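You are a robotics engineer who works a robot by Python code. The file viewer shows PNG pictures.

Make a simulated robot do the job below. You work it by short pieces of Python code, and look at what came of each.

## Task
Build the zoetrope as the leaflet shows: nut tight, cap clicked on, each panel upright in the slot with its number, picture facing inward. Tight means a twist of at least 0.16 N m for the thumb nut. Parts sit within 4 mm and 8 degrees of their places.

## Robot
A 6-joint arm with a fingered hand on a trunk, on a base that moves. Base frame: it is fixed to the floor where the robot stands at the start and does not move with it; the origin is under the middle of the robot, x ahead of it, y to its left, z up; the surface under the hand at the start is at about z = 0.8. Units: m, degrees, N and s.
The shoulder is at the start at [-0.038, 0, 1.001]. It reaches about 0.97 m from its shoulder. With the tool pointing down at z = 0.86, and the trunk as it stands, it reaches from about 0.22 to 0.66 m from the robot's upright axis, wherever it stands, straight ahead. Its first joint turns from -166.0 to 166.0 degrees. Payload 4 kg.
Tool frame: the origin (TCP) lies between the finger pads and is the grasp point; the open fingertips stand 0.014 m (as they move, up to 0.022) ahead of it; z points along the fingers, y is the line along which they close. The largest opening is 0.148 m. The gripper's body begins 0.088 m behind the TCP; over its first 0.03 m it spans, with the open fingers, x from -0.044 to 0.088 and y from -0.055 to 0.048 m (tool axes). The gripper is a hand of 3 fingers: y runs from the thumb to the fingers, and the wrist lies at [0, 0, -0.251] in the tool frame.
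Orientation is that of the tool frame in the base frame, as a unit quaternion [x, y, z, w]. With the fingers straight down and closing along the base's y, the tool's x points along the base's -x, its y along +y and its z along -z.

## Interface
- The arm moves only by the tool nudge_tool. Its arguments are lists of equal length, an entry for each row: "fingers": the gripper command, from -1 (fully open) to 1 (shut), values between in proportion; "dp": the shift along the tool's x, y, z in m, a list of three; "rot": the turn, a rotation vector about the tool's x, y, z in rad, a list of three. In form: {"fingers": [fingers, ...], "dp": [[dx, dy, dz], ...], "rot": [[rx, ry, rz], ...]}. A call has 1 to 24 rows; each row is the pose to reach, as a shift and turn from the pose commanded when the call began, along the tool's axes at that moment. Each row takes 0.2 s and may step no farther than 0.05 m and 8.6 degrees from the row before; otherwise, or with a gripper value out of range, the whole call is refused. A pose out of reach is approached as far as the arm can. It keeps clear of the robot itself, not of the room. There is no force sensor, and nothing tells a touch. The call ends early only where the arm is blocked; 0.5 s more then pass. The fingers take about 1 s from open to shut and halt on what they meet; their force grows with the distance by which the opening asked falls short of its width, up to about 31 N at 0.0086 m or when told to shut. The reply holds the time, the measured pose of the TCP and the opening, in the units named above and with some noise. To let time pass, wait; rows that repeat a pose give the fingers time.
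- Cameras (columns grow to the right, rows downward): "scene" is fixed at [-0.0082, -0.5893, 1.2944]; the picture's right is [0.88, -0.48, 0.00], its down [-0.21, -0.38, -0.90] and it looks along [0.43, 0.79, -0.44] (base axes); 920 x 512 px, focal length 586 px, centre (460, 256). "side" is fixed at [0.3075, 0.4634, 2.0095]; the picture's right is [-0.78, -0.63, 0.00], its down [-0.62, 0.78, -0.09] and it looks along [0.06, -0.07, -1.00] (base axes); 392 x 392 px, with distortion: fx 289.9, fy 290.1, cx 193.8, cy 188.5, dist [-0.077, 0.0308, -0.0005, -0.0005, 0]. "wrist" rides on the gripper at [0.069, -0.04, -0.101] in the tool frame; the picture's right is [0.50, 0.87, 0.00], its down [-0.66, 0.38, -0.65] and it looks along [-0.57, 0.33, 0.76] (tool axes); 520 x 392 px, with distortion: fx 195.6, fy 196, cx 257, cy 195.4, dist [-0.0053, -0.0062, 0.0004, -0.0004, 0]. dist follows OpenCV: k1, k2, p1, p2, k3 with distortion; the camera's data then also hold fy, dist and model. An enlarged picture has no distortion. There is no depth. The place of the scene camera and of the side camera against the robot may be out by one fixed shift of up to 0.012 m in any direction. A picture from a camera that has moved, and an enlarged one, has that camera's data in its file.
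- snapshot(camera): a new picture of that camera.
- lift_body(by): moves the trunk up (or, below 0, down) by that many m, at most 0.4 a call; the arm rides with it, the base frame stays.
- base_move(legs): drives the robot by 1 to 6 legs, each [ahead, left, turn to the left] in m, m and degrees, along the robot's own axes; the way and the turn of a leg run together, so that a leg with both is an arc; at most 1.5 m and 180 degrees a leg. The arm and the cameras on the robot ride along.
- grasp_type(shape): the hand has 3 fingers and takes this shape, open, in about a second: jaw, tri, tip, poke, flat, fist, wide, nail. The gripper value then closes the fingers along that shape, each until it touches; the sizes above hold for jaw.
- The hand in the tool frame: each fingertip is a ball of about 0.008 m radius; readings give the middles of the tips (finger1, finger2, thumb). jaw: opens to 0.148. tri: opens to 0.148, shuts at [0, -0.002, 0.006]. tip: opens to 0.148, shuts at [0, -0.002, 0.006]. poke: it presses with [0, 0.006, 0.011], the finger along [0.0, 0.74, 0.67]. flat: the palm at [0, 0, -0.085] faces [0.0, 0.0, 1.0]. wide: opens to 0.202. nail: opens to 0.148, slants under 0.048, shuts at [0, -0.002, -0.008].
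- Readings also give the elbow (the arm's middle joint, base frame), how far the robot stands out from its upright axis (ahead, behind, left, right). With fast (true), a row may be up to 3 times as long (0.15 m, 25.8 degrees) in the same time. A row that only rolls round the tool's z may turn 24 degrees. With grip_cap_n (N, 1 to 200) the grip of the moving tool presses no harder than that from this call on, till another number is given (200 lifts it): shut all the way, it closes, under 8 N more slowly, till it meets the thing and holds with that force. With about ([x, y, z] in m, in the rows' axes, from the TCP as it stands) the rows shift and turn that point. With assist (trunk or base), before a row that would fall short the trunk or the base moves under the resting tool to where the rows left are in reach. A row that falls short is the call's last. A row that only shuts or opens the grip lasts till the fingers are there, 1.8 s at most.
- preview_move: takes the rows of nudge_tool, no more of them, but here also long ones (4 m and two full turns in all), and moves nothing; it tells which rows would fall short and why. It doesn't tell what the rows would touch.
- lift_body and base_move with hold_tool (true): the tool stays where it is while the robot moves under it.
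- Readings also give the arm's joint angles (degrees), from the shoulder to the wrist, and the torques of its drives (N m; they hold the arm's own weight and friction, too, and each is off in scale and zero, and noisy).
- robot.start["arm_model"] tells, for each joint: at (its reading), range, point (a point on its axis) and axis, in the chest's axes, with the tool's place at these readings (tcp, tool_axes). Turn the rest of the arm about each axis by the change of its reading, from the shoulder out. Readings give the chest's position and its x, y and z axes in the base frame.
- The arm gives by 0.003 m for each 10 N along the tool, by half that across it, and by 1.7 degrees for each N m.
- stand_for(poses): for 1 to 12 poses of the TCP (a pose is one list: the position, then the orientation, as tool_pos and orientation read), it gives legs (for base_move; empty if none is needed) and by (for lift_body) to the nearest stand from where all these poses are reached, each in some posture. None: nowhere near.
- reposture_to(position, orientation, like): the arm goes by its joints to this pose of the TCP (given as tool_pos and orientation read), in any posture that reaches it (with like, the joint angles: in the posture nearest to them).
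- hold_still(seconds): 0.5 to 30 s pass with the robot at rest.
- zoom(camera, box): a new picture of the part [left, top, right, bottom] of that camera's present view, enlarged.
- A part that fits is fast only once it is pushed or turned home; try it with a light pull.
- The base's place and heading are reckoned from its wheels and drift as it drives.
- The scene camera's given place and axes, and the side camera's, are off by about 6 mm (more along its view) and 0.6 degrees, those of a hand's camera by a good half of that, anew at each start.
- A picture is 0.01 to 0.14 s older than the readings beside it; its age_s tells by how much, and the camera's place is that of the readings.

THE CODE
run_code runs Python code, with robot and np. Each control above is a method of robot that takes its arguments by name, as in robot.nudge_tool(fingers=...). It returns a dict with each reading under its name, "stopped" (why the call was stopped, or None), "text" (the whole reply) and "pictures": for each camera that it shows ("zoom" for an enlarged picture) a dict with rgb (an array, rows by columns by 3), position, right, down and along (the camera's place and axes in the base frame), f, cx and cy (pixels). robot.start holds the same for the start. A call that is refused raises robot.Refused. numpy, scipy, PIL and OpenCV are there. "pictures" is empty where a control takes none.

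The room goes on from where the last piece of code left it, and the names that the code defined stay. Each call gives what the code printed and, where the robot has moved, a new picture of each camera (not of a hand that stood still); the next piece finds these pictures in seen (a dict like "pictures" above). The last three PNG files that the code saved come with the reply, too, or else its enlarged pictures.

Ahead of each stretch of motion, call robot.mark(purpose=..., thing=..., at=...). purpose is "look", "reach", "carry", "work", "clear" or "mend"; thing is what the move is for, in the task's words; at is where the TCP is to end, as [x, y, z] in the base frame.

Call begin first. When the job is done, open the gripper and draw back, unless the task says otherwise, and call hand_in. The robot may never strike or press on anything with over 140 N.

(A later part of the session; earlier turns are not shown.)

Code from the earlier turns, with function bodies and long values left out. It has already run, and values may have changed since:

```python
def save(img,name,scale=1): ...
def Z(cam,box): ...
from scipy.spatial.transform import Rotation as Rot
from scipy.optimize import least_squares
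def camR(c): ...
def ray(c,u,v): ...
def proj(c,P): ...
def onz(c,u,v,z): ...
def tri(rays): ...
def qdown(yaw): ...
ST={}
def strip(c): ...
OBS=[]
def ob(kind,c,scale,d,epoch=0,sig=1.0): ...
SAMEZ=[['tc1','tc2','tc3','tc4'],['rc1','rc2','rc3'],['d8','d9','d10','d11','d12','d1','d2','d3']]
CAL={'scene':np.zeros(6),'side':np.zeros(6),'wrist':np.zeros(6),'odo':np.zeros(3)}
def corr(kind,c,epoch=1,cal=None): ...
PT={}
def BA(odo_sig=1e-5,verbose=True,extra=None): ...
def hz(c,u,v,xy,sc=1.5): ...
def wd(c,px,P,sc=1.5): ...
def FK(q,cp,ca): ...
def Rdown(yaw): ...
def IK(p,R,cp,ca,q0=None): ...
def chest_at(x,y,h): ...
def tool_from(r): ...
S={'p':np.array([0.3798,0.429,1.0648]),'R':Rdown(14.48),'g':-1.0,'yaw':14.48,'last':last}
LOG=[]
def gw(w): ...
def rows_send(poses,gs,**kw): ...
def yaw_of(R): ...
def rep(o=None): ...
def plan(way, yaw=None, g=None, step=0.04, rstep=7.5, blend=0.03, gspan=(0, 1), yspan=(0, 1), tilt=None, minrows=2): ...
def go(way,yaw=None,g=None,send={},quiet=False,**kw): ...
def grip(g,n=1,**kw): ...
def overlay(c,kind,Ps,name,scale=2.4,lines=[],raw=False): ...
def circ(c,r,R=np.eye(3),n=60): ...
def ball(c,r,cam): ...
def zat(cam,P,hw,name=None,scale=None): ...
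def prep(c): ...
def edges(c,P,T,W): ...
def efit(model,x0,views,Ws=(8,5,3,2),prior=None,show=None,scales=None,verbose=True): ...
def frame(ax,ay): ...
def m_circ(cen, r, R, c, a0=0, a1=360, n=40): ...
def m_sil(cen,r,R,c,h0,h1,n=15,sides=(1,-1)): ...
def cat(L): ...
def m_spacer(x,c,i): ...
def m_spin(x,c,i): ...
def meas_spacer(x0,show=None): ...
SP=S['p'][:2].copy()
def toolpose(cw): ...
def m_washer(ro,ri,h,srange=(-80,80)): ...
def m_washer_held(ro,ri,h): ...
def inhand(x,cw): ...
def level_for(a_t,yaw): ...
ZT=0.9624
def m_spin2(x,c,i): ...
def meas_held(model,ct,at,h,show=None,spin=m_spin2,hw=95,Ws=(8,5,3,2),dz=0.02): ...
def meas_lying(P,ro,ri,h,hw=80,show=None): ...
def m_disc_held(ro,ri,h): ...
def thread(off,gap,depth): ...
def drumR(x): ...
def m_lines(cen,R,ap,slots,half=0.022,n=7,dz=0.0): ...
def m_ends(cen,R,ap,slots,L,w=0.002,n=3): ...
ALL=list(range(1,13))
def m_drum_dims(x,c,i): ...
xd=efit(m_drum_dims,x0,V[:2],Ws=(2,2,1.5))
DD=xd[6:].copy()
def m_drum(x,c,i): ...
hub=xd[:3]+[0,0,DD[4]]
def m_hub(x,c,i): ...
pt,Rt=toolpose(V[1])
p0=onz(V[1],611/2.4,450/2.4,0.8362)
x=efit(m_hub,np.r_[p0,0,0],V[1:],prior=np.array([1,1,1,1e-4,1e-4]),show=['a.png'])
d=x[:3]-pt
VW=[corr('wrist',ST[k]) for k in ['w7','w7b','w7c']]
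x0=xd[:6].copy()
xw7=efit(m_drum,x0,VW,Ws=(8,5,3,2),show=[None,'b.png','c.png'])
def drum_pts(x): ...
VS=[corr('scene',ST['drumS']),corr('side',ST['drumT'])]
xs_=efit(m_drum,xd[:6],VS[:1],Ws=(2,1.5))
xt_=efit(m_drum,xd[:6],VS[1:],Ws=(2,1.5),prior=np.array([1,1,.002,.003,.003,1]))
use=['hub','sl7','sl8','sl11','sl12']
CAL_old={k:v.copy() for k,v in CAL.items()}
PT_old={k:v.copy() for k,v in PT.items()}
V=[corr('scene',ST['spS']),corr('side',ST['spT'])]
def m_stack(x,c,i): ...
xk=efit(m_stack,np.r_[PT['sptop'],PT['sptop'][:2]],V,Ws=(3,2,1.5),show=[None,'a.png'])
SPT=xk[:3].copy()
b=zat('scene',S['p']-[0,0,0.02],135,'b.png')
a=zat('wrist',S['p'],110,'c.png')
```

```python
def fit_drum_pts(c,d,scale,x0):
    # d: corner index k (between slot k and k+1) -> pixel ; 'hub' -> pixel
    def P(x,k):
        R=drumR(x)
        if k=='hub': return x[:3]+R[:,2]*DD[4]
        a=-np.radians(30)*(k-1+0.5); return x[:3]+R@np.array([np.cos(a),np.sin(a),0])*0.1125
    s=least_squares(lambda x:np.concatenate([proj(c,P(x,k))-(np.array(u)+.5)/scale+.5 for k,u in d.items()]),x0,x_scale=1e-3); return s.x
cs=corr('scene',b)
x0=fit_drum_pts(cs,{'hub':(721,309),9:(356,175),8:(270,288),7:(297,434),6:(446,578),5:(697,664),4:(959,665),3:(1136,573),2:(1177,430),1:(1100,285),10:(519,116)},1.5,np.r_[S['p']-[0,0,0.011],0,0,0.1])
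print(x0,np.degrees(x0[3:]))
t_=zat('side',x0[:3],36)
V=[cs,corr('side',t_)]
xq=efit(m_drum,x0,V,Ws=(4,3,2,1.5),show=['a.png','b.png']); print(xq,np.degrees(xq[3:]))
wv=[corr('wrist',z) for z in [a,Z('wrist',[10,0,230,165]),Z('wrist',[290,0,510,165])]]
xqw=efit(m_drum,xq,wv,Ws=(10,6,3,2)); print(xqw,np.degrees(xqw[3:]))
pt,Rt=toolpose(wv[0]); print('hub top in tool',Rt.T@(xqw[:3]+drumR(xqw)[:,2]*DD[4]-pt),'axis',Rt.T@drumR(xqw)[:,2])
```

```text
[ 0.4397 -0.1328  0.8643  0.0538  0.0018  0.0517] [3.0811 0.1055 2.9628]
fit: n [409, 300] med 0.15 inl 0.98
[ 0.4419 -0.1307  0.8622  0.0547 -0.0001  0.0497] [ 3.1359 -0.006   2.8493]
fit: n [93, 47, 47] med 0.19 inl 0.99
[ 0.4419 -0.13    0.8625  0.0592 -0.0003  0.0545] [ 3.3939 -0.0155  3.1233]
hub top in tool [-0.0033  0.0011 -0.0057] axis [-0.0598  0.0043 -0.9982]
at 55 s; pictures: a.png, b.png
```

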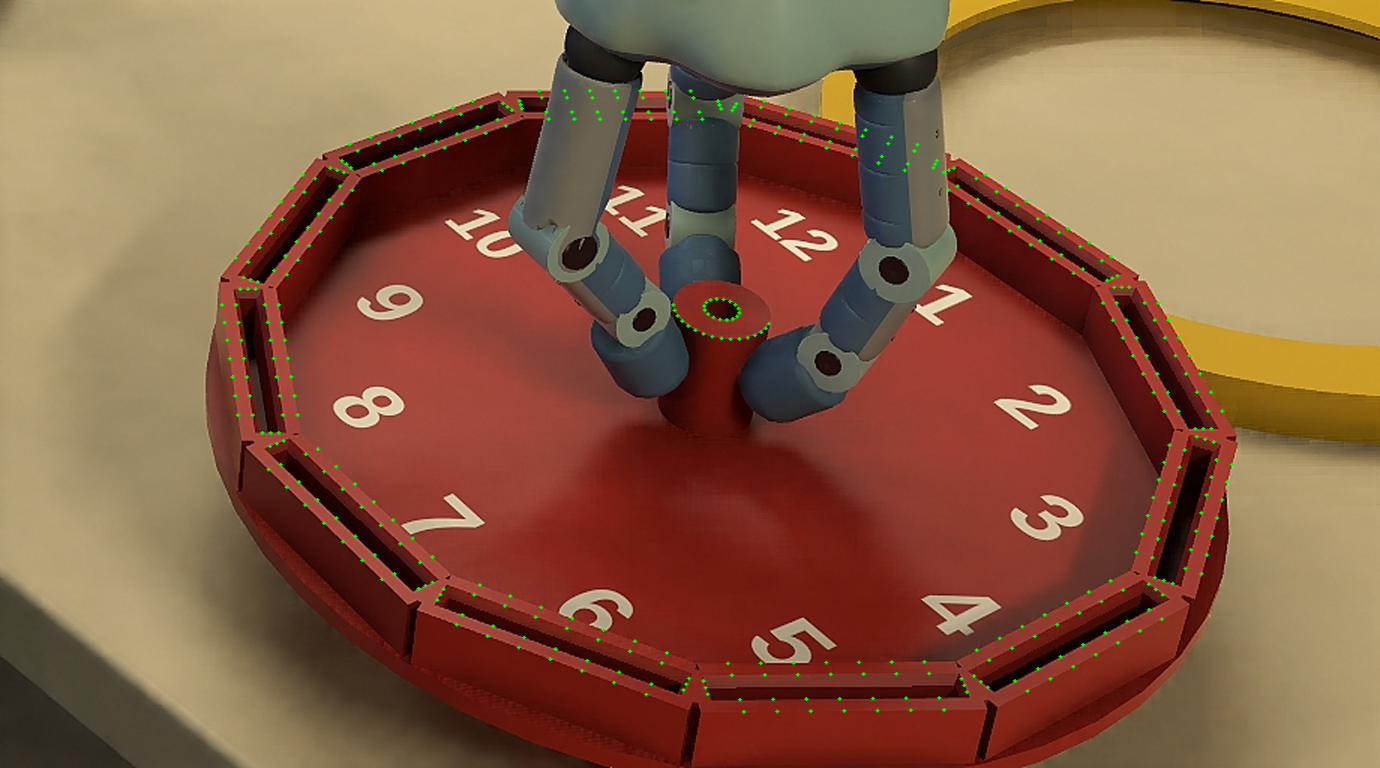

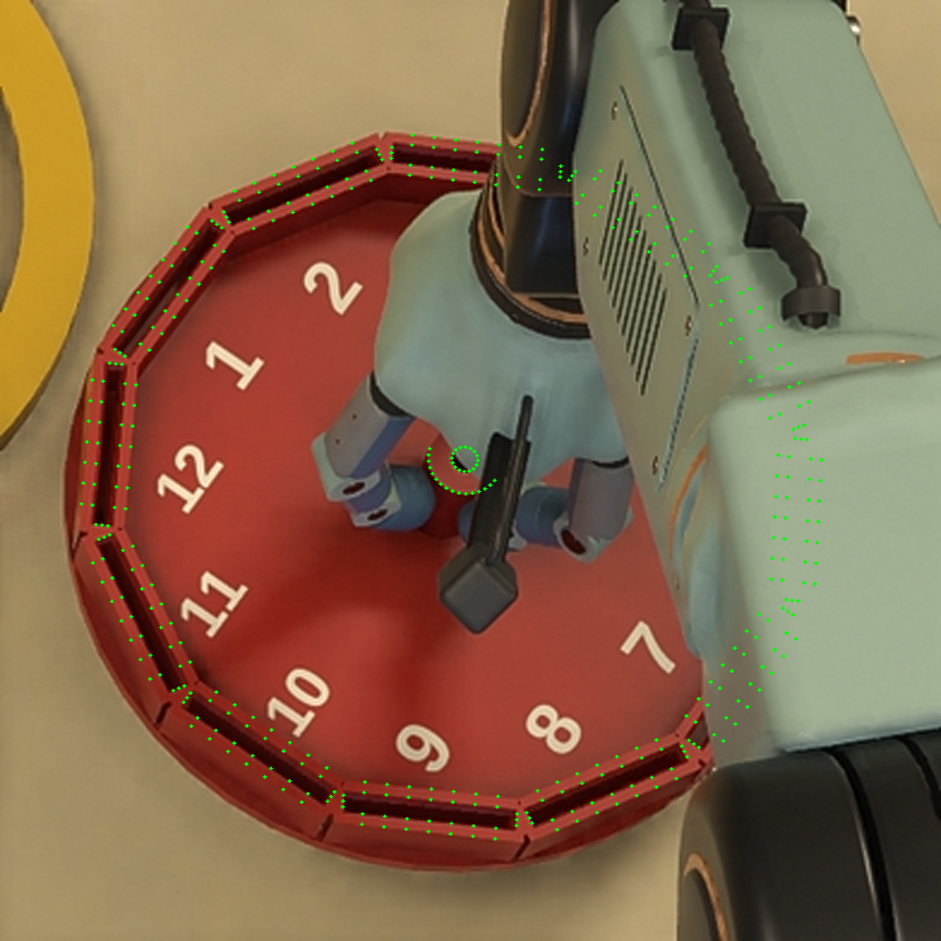

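```python
HB=0.0212  # rim top above the drum's underside
def drum_inhand(x,cw):
    pt,Rt=toolpose(cw); return Rt.T@(x[:3]-pt),Rt.T@drumR(x)
dc,dR=drum_inhand(xqw,wv[0]); yw=-88; rv,R=level_for(dR[:,2],yw)
bot=dc-dR[:,2]*HB
tgt=np.array([SP[0],SP[1],ZT+0.012])-R@bot; print(tgt,np.degrees(rv))
o=go([[S['p'][0],S['p'][1],0.96],[0.40,0.06,1.04],[tgt[0],tgt[1],1.04],tgt],yaw=yw,tilt=np.degrees(rv),blend=[0.05,0.06,0.025],step=0.03,yspan=(0.05,0.6),send={'grip_cap_n':15})
def drum_x(p,R):
    a=R[:,2]; v=np.cross([0,0,1],a); v=v/max(np.linalg.norm(v),1e-12)*np.arcsin(np.linalg.norm(v)); Q=frame(v[0],v[1]).T@R
    return np.r_[p,v[0],v[1],np.arctan2(Q[1,0],Q[0,0])]
def meas_drum_held(dc,dR,show=None):
    wv=[corr('wrist',z) for z in [zat('wrist',S['p'],110),Z('wrist',[10,0,230,165]),Z('wrist',[290,0,510,165])]]
    pt,Rt=toolpose(wv[0]); xw=efit(m_drum,drum_x(pt+Rt@dc,Rt@dR),wv,Ws=(14,10,6,3,2),show=[None,'c.png',None] if show else None)
    V=[corr('scene',zat('scene',xw[:3]-[0,0,0.02],100)),corr('side',zat('side',xw[:3],42))]
    x=efit(m_drum,xw,V,Ws=(4,3,2,1.5),show=show)
    for n,y in(('wrist',xw),('fixed',x)):
        b=y[:3]-drumR(y)[:,2]*HB; print(n,'bottom',b,'gap',round((b[2]-SPT[2])*1000,1),'tilt,az',np.degrees(y[3:]),'off mm',(SPT[:2]-b[:2])*1000)
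    return x,xw,drum_inhand(xw,wv[0]),V
x,xw,(dc,dR),V=meas_drum_held(dc,dR,['a.png','b.png']); print(dc,dR[:,2])
```

```text
[0.3648 0.2774 1.0047] [-3.4161 -0.3675  0.    ]
t 59.2 cmd [0.3648 0.2774 1.0047] err mm [ 0.5 -0.7  1.3] rot err [0.02 0.15 0.26] w 0.0155 None
  q [6.8, -18.2, 0.0, 123.5, -2.3, 63.6, 6.7] tau [0.33, -8.47, -0.08, -8.53, -0.04, 0.01, -0.11] chest [0.0188, 0.2343, 1.0058] tips [[0.013, 0.0081, 0.0046], [-0.0161, 0.0098, 0.0058], [0.0001, -0.0142, 0.0056]]
fit: n [92, 19, 13] med 0.46 inl 0.74
fit: n [315, 299] med 0.4 inl 0.88
wrist bottom [0.3649 0.2729 0.9752] gap 11.3 tilt,az [-1.2787  0.8732 10.6942] off mm [1.7113 0.2132]
fixed bottom [0.3648 0.2729 0.9745] gap 10.6 tilt,az [-1.6495  1.2562 12.2803] off mm [1.7928 0.2071]
[-0.0013  0.0012  0.01  ] [-0.0381  0.018  -0.9991]
at 59 s; pictures: scene, wrist, side, c.png, a.png, b.png
```

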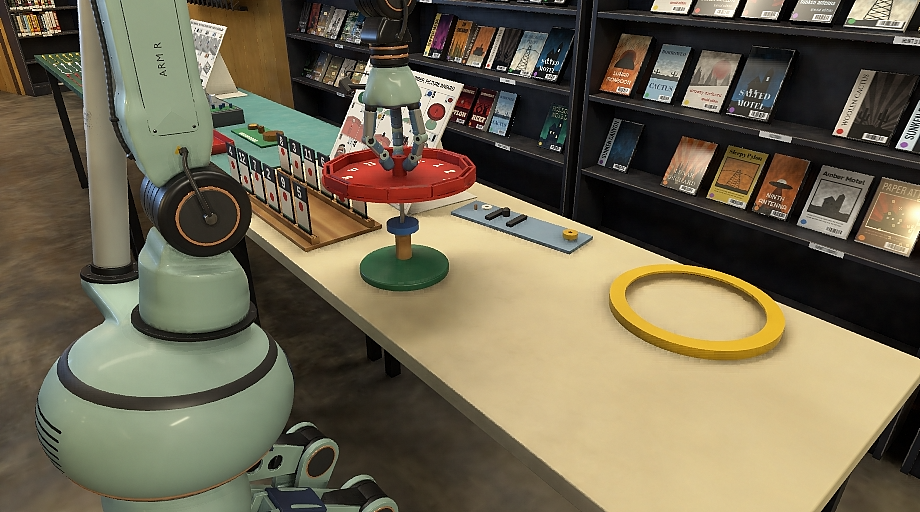

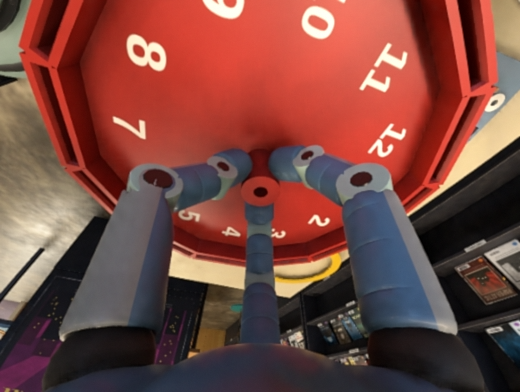

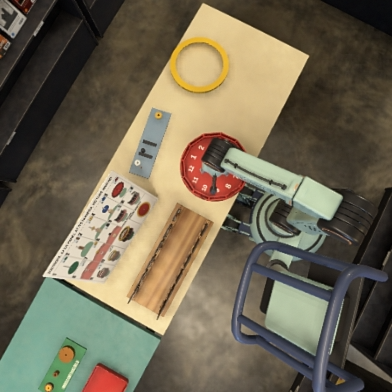

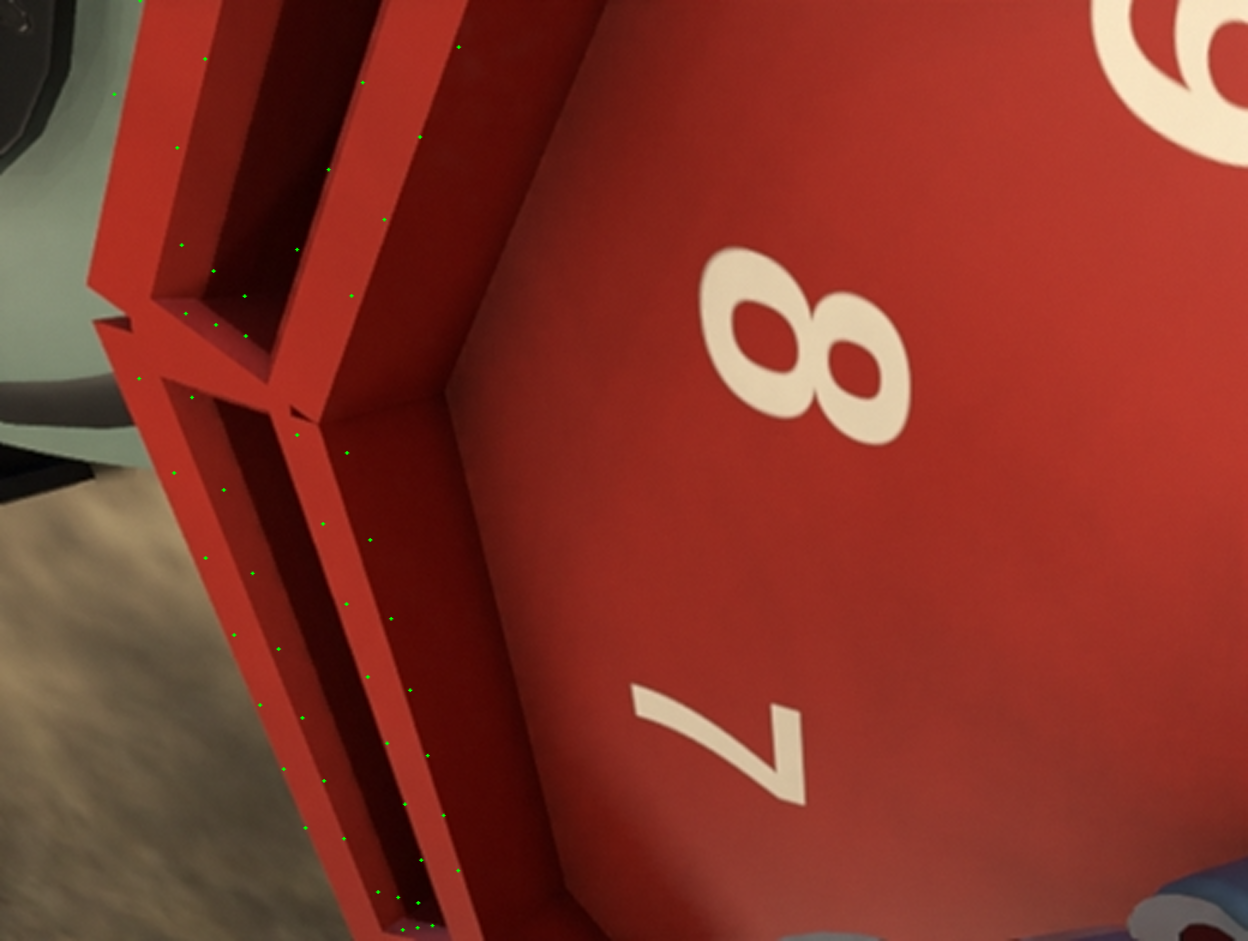

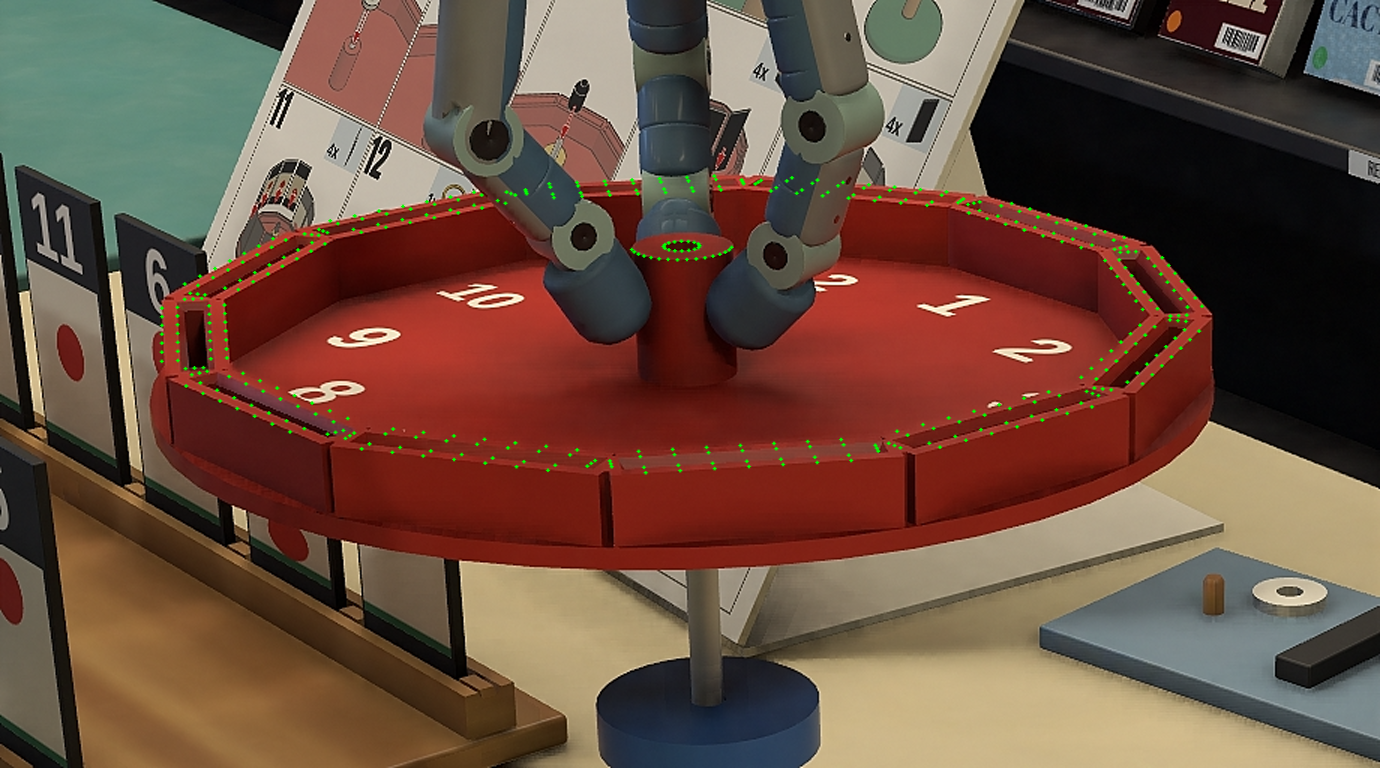

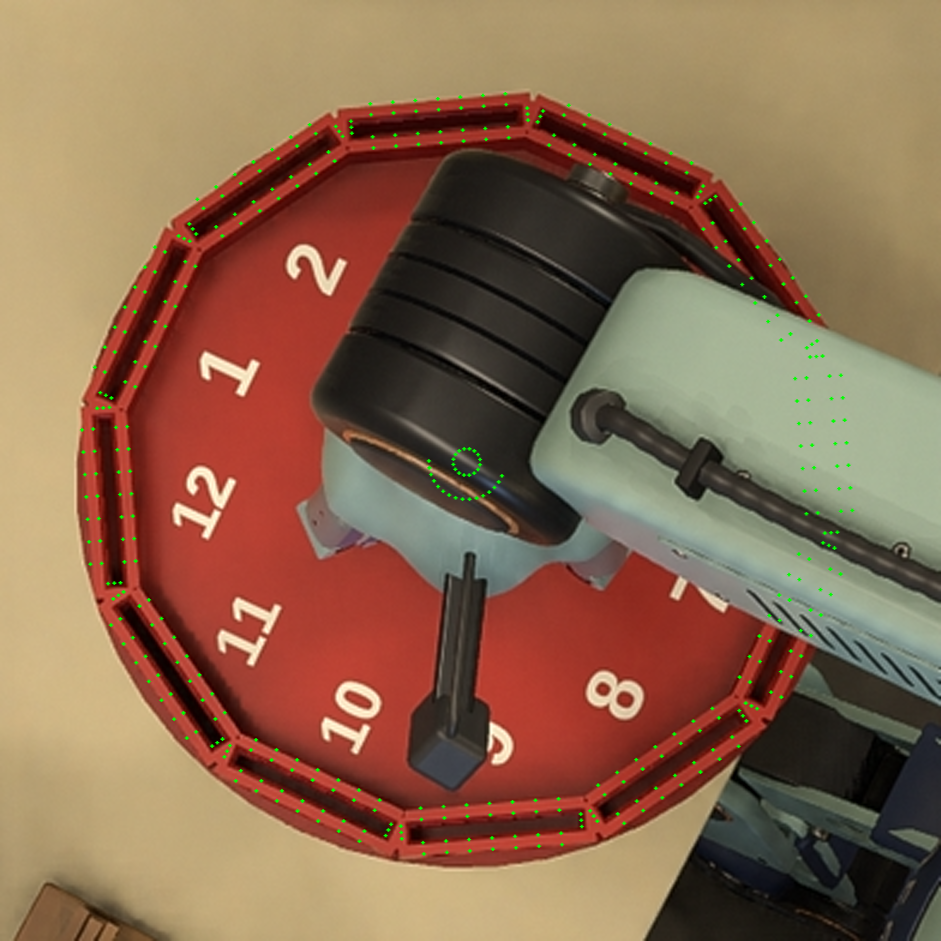

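```python
def escore(model,x,views):
    s=0;n=0
    for i,c in enumerate(views):
        P,T=model(x,c,i); e,nn,ok=edges(c,P,T,1.5); dd=((np.atleast_2d(proj(c,P))-e)*nn).sum(1)
        s+=(np.exp(-0.5*(dd/0.6)**2)*ok).sum(); n+=len(ok)
    return s
def mfit(model,x0,views,sig,n=12,Ws=(5,3,2,1.5),show=None,prior=None,seed=0):
    rng=np.random.default_rng(seed); best=None
    for k in range(n):
        c0=x0 if (best is None or k%2) else best[1]
        y=efit(model,c0+(rng.normal(size=len(x0))*sig if k else 0),views,Ws=Ws,verbose=False,prior=prior); s=escore(model,y,views)
        if best is None or s>best[0]: best=(s,y)
    print('score',round(best[0],1),end=' ')
    return efit(model,best[1],views,Ws=(1.5,),show=show,prior=prior)
SIGD=np.array([.001,.001,.001,.01,.01,.02])
x=mfit(m_drum,x,V,SIGD,show=['a.png','b.png'])
wv=[corr('wrist',z) for z in [zat('wrist',S['p'],110),Z('wrist',[10,0,230,165]),Z('wrist',[290,0,510,165])]]
xw=mfit(m_drum,x,wv,SIGD*0.5,Ws=(10,6,3,2),show=[None,'c.png',None],n=6)
for n,y in(('wrist',xw),('fixed',x)):
    b=y[:3]-drumR(y)[:,2]*HB; print(n,'bottom',b,'gap',round((b[2]-SPT[2])*1000,1),'tilt,az',np.degrees(y[3:]),'off mm',(SPT[:2]-b[:2])*1000)
```

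```text
score 573.2 fit: n [389, 354] med 0.28 inl 0.92
score 182.0 fit: n [107, 44, 48] med 0.17 inl 1.0
wrist bottom [0.3647 0.2727 0.9751] gap 11.2 tilt,az [-1.3935  1.2332 13.3164] off mm [1.896  0.3865]
fixed bottom [0.365  0.2728 0.9745] gap 10.6 tilt,az [-1.6994  1.2195 13.1005] off mm [1.5778 0.3174]
at 59 s; pictures: a.png, b.png, c.png
```

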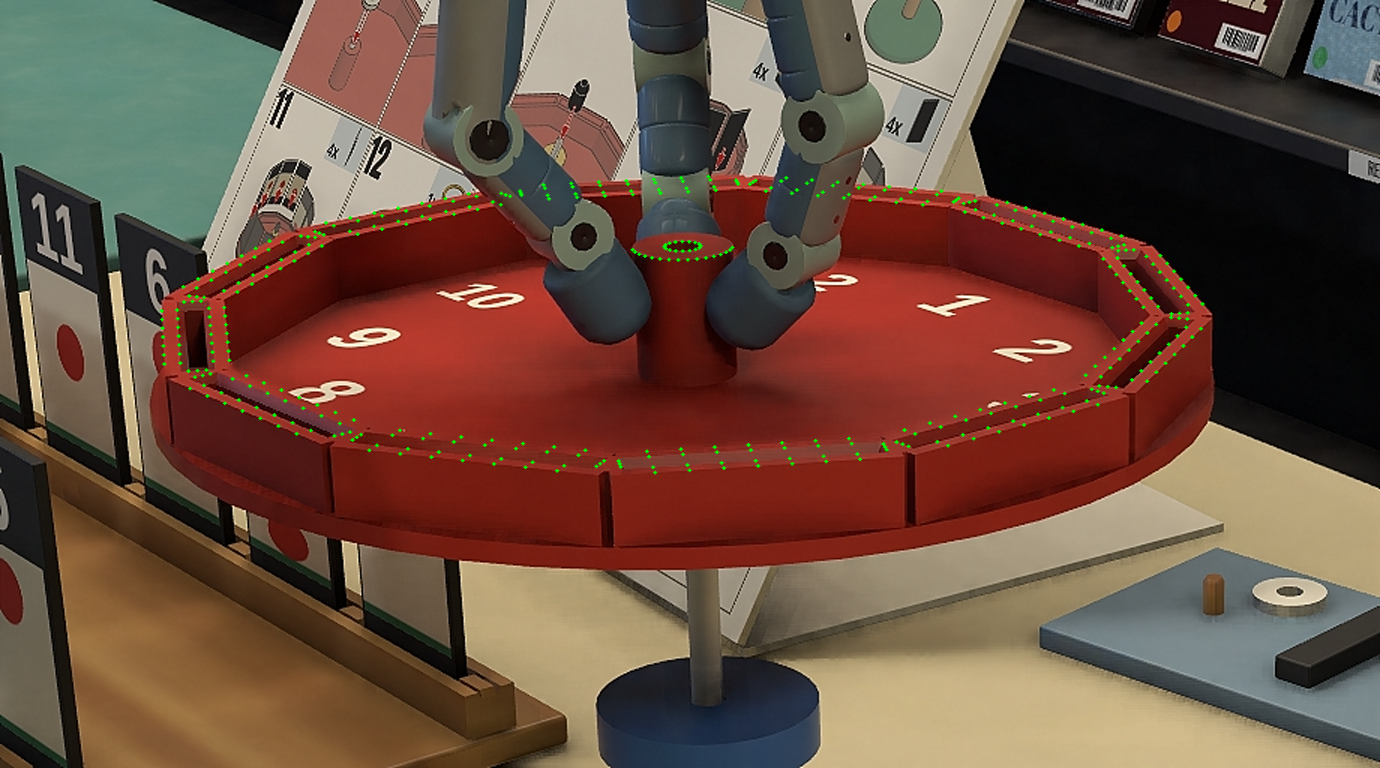

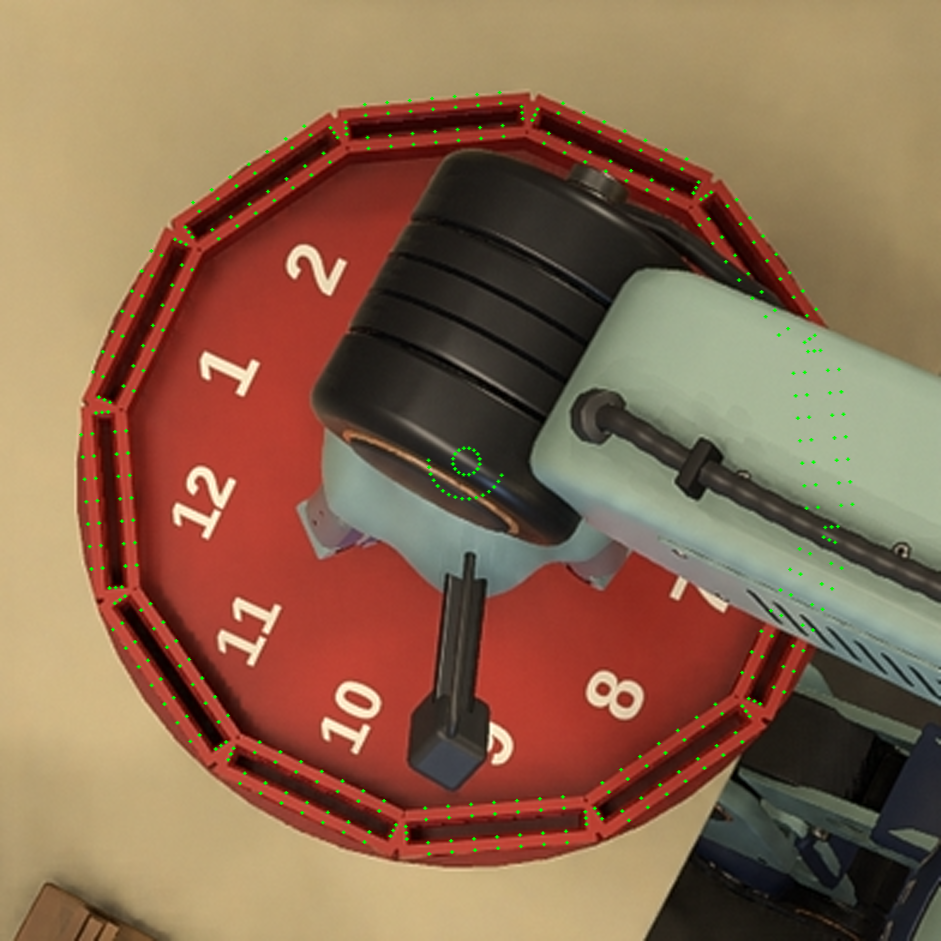

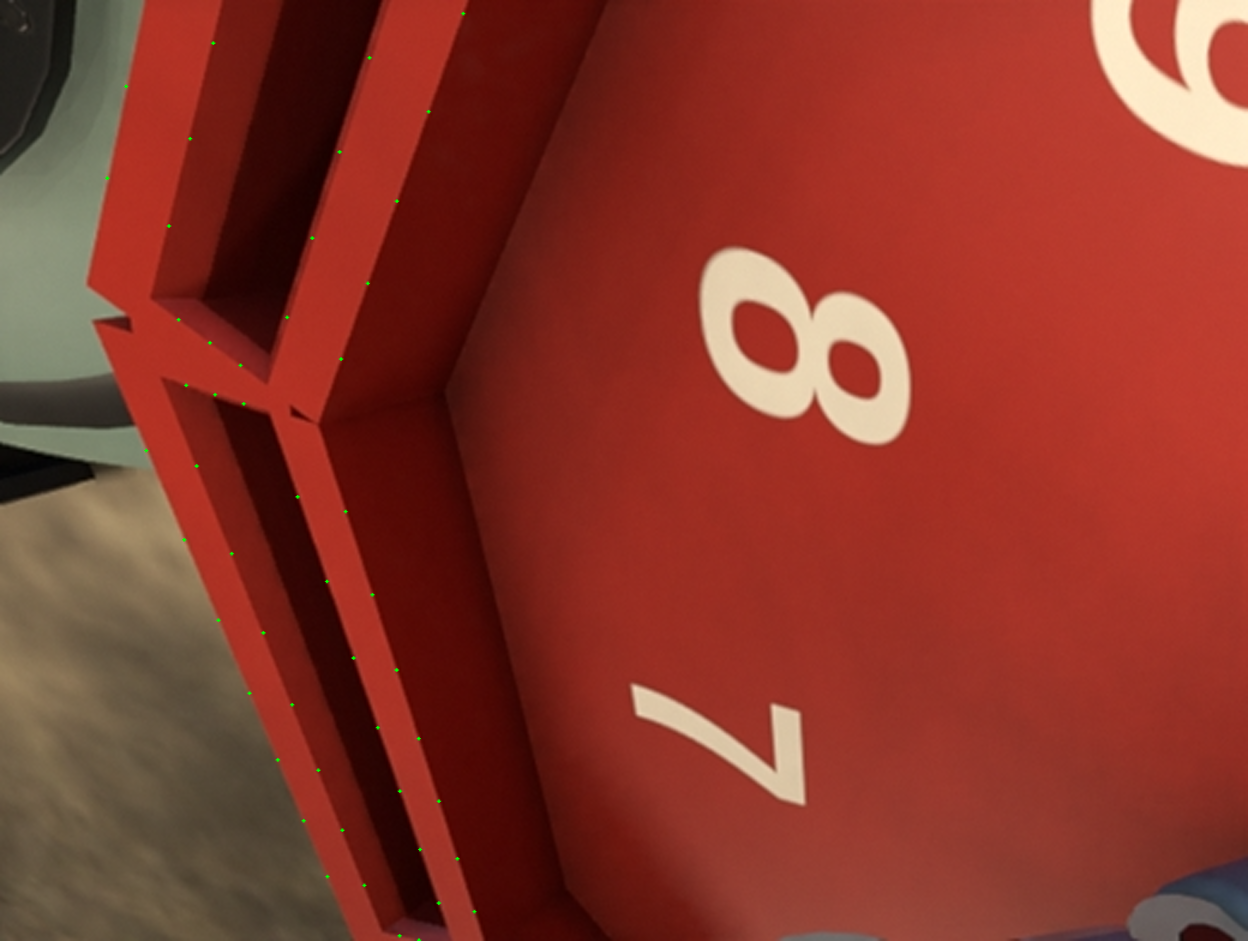

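```python
dc,dR=drum_inhand(xw,wv[0])
def move_held(pt_t,shift,rv_deg,n=3,g=1.0,**kw):
    # shift the held point pt_t (tool frame) and turn about it
    p0=S['p']+S['R']@pt_t; poses=[]
    for f in np.linspace(0,1,n+1)[1:]:
        R=Rot.from_rotvec(np.radians(rv_deg)*f).as_matrix()@S['R']; poses.append((p0+np.array(shift)*f-R@pt_t,R))
    o=rows_send(poses,[g]*n,**kw); S['yaw']+=rv_deg[2]; rep(o); return o
bot=dc-dR[:,2]*HB
o=move_held(bot,[0.0017,0.0003,-0.008],[1.55,-1.22,0])
def meas_drum_held(dc,dR,show=None):
    wv=[corr('wrist',z) for z in [zat('wrist',S['p'],110),Z('wrist',[10,0,230,165]),Z('wrist',[290,0,510,165])]]
    pt,Rt=toolpose(wv[0]); xw=mfit(m_drum,drum_x(pt+Rt@dc,Rt@dR),wv,SIGD*0.6,Ws=(10,6,3,2),n=10)
    V=[corr('scene',zat('scene',xw[:3]-[0,0,0.02],100)),corr('side',zat('side',xw[:3],42))]
    x=mfit(m_drum,xw,V,SIGD*0.4,n=4,show=show)
    for n,y in(('wrist',xw),('fixed',x)):
        b=y[:3]-drumR(y)[:,2]*HB; print(n,'bottom',b,'gap',round((b[2]-SPT[2])*1000,1),'tilt,az',np.degrees(y[3:]),'off mm',(SPT[:2]-b[:2])*1000)
    return x,xw,drum_inhand(xw,wv[0]),V
x,xw,(dc,dR),V=meas_drum_held(dc,dR,['a.png',None]); print(dc,dR[:,2])
```

```text
t 60.3 cmd [0.3658 0.2769 0.9968] err mm [-0.1 -1.7  0.8] rot err [-0.13  0.01  0.15] w 0.0159 None
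  q [8.3, -18.3, 0.0, 125.3, -0.6, 60.6, 4.6] tau [-0.67, -8.58, -0.22, -7.94, -0.17, 0.04, 0.01] chest [0.0189, 0.2343, 1.0058] tips [[0.013, 0.0081, 0.0046], [-0.0161, 0.0098, 0.0058], [0.0001, -0.0142, 0.0056]]
score 176.2 fit: n [102, 45, 48] med 0.2 inl 0.99
score 618.3 fit: n [416, 357] med 0.24 inl 0.95
wrist bottom [0.3678 0.272  0.9656] gap 1.7 tilt,az [ 0.2762 -0.5008 13.1529] off mm [-1.1988  1.0842]
fixed bottom [0.368  0.2723 0.9657] gap 1.8 tilt,az [-0.0269 -0.4549 12.9238] off mm [-1.406   0.7834]
[-0.0014  0.0011  0.01  ] [-0.0399  0.0174 -0.9991]
at 60 s; pictures: scene, wrist, side, a.png
```

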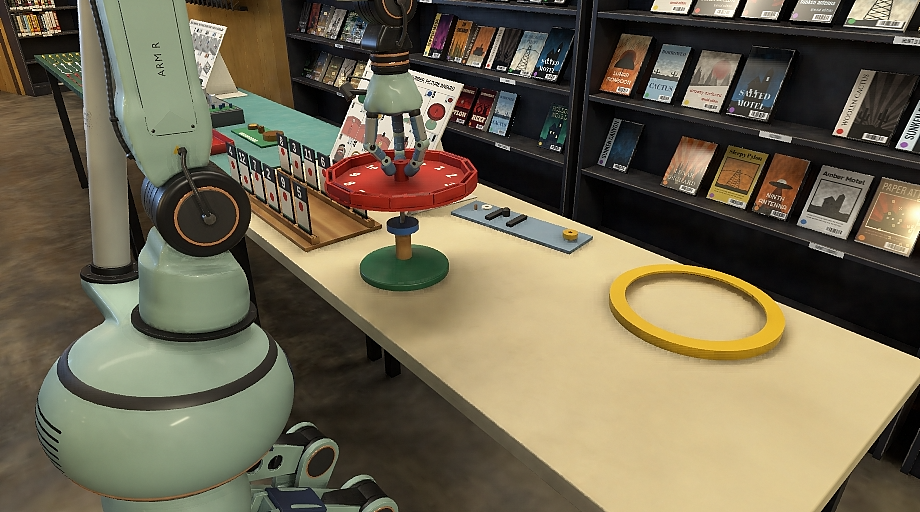

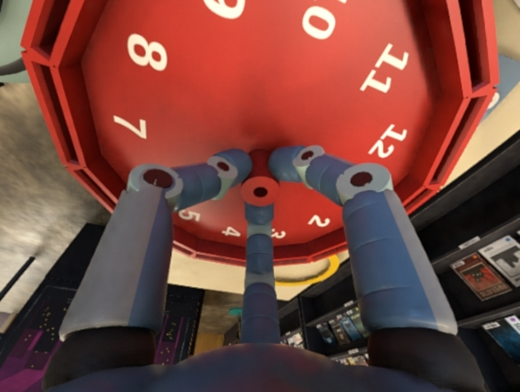

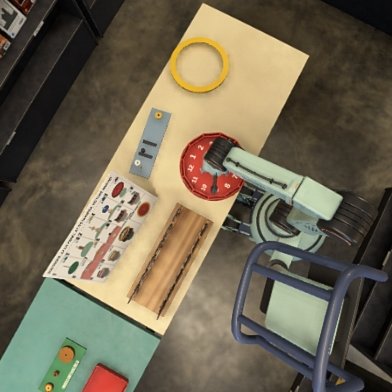

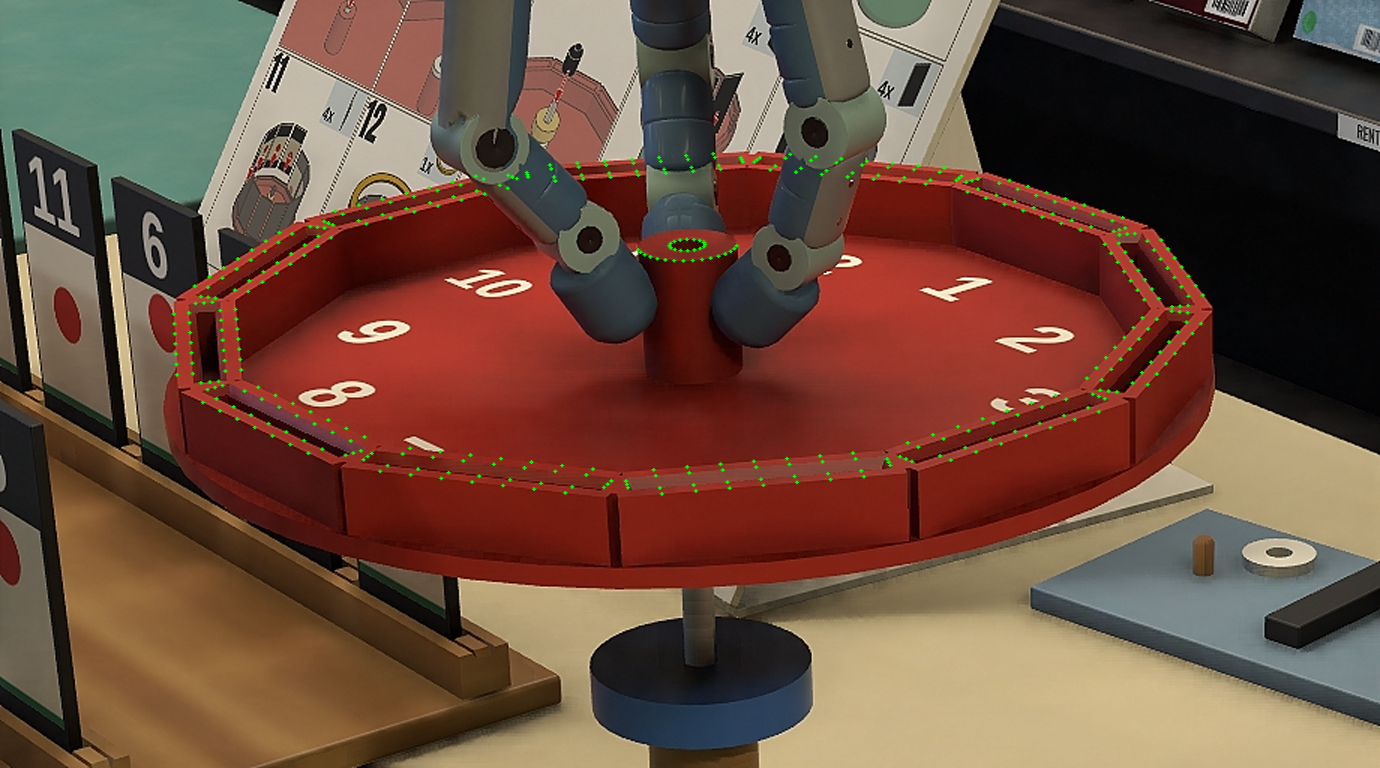

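```python
p1=S['p']+[-0.0008,0.0005,0]
o=rows_send([(p1+[0,0,z],S['R']) for z in [-0.0005,-0.0015,-0.003,-0.006,-0.009]],[1.0]*5); rep(o)
x,xw,(dc,dR),V=meas_drum_held(dc,dR,None); print(dc,dR[:,2])
```

```text
t 61.8 cmd [0.365  0.2774 0.9878] err mm [ 1.2 -1.1  1. ] rot err [-0.13  0.01  0.07] w 0.0159 None
  q [7.9, -17.9, 0.0, 126.4, -0.8, 59.0, 5.0] tau [-0.03, -8.5, -0.12, -7.95, 0.01, -0.1, -0.04] chest [0.0187, 0.2343, 1.0058] tips [[0.013, 0.0081, 0.0046], [-0.0165, 0.0084, 0.0052], [0.0001, -0.0142, 0.0056]]
score 182.1 fit: n [106, 45, 48] med 0.19 inl 0.99
score 607.3 fit: n [412, 347] med 0.24 inl 0.96
wrist bottom [0.3668 0.2731 0.9569] gap -7.0 tilt,az [ 0.3235 -0.1893 12.7147] off mm [-0.1412 -0.0611]
fixed bottom [0.3672 0.2732 0.9569] gap -7.0 tilt,az [ 0.0006 -0.2303 12.4068] off mm [-0.5622 -0.1153]
[-0.0014  0.0011  0.01  ] [-0.041   0.0214 -0.9989]
at 62 s; pictures: scene, wrist, side, 219_zoom.png, 221_zoom.png, 223_zoom.png
```

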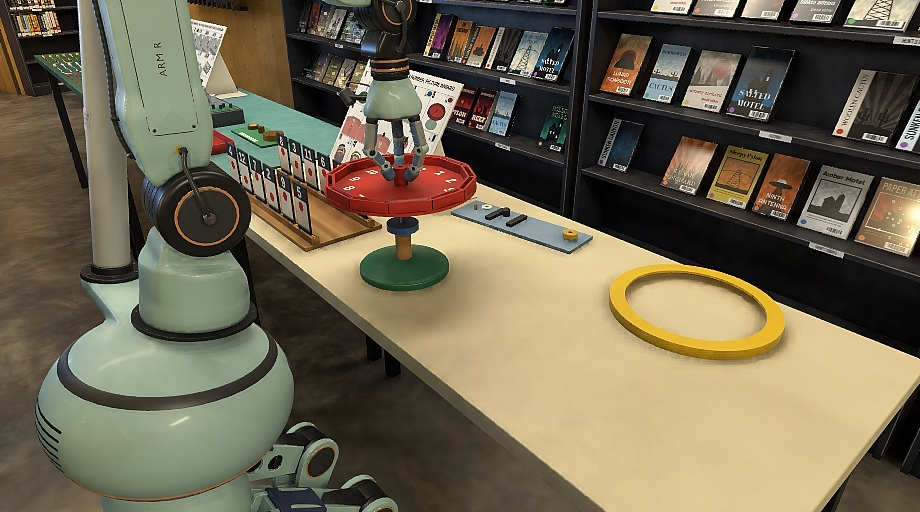

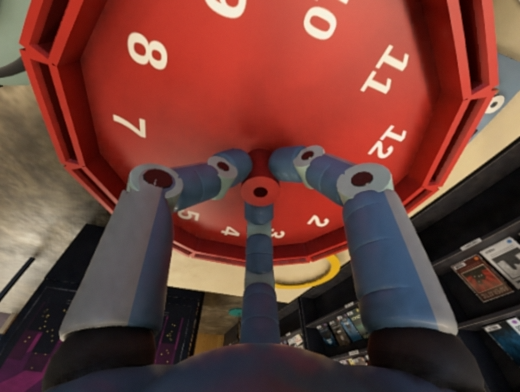

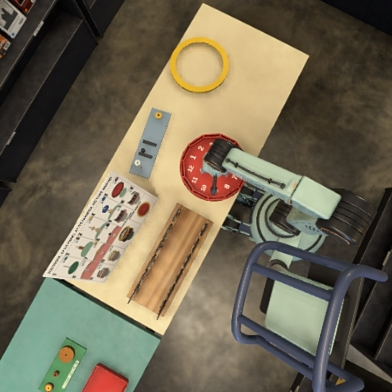

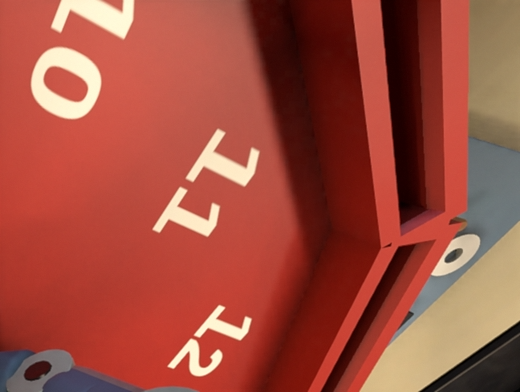

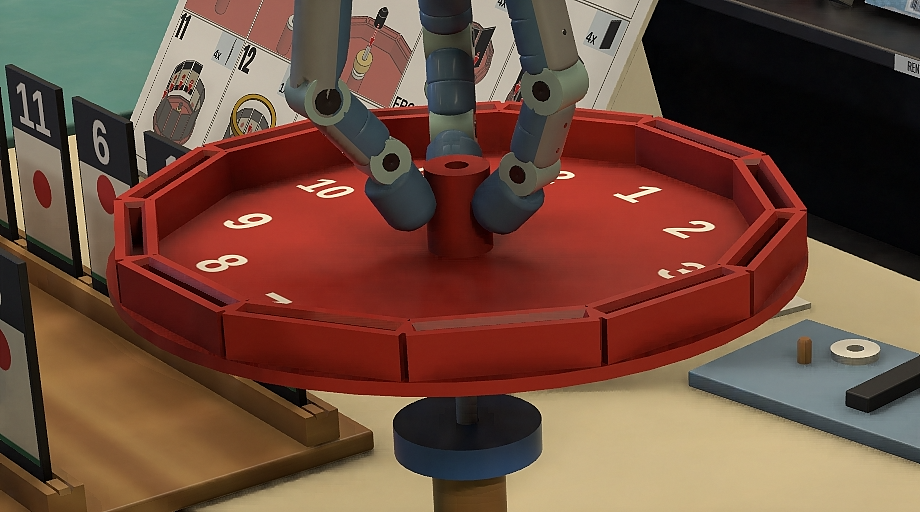

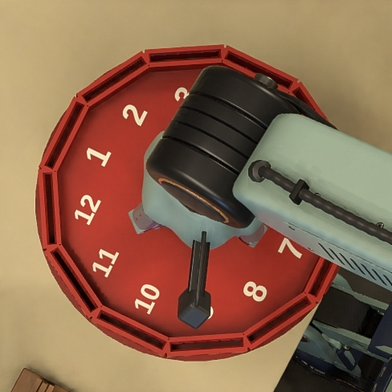

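```python
o=go([S['p']+[-0.0002,0,-0.0632]],step=0.011)
robot.mark(purpose='clear',thing='drum',at=[SP[0],SP[1],1.0])
o=grip(gw(0.042))
V=[corr('scene',zat('scene',[0.3666,0.273,0.90],100)),corr('side',zat('side',[0.3666,0.273,0.915],42))]
x0=np.r_[SPT[:2],0.8934+HB,0,0,x[5]]
xD=mfit(m_drum,x0,V,SIGD*0.5,n=6,show=['a.png',None]); print(xD,np.degrees(xD[3:]))
ww=PT['ww']; zat('scene',ww,77,'b.png'); zat('side',ww,33,'c.png'); print(ww,PT['pin'],PT['cap'])
```

```text
t 63.7 cmd [0.3648 0.2774 0.9246] err mm [-0.1 -0.8 -0.2] rot err [-0.21  0.09 -0.02] w 0.0163 None
  q [7.5, -12.6, 0.0, 132.9, -1.0, 47.2, 5.7] tau [0.26, -9.35, -0.24, -7.0, 0.01, -0.07, -0.08] chest [0.0187, 0.2343, 1.0058] tips [[0.013, 0.0081, 0.0046], [-0.0165, 0.0084, 0.0052], [0.0001, -0.0142, 0.0056]]
t 64.8 cmd [0.3648 0.2774 0.9246] err mm [-0.1 -0.9 -0.2] rot err [-0.13  0.01  0.15] w 0.0422 None
  q [7.5, -12.6, 0.0, 132.9, -1.0, 47.1, 5.8] tau [0.09, -8.1, -0.26, -6.11, -0.03, 0.02, -0.02] chest [0.0187, 0.2343, 1.0058] tips [[0.0254, 0.014, 0.0047], [-0.0262, 0.0153, 0.0063], [-0.0001, -0.0291, 0.0056]]
score 666.9 fit: n [412, 364] med 0.19 inl 0.97
[ 0.3669  0.2733  0.9139 -0.0013  0.0017  0.2069] [-0.0739  0.0975 11.8535]
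[0.6407 0.4329 0.8106] [0.6152 0.4387 0.8188] [0.6544 0.3775 0.8243]
at 65 s; pictures: scene, wrist, side, a.png, b.png, c.png
```

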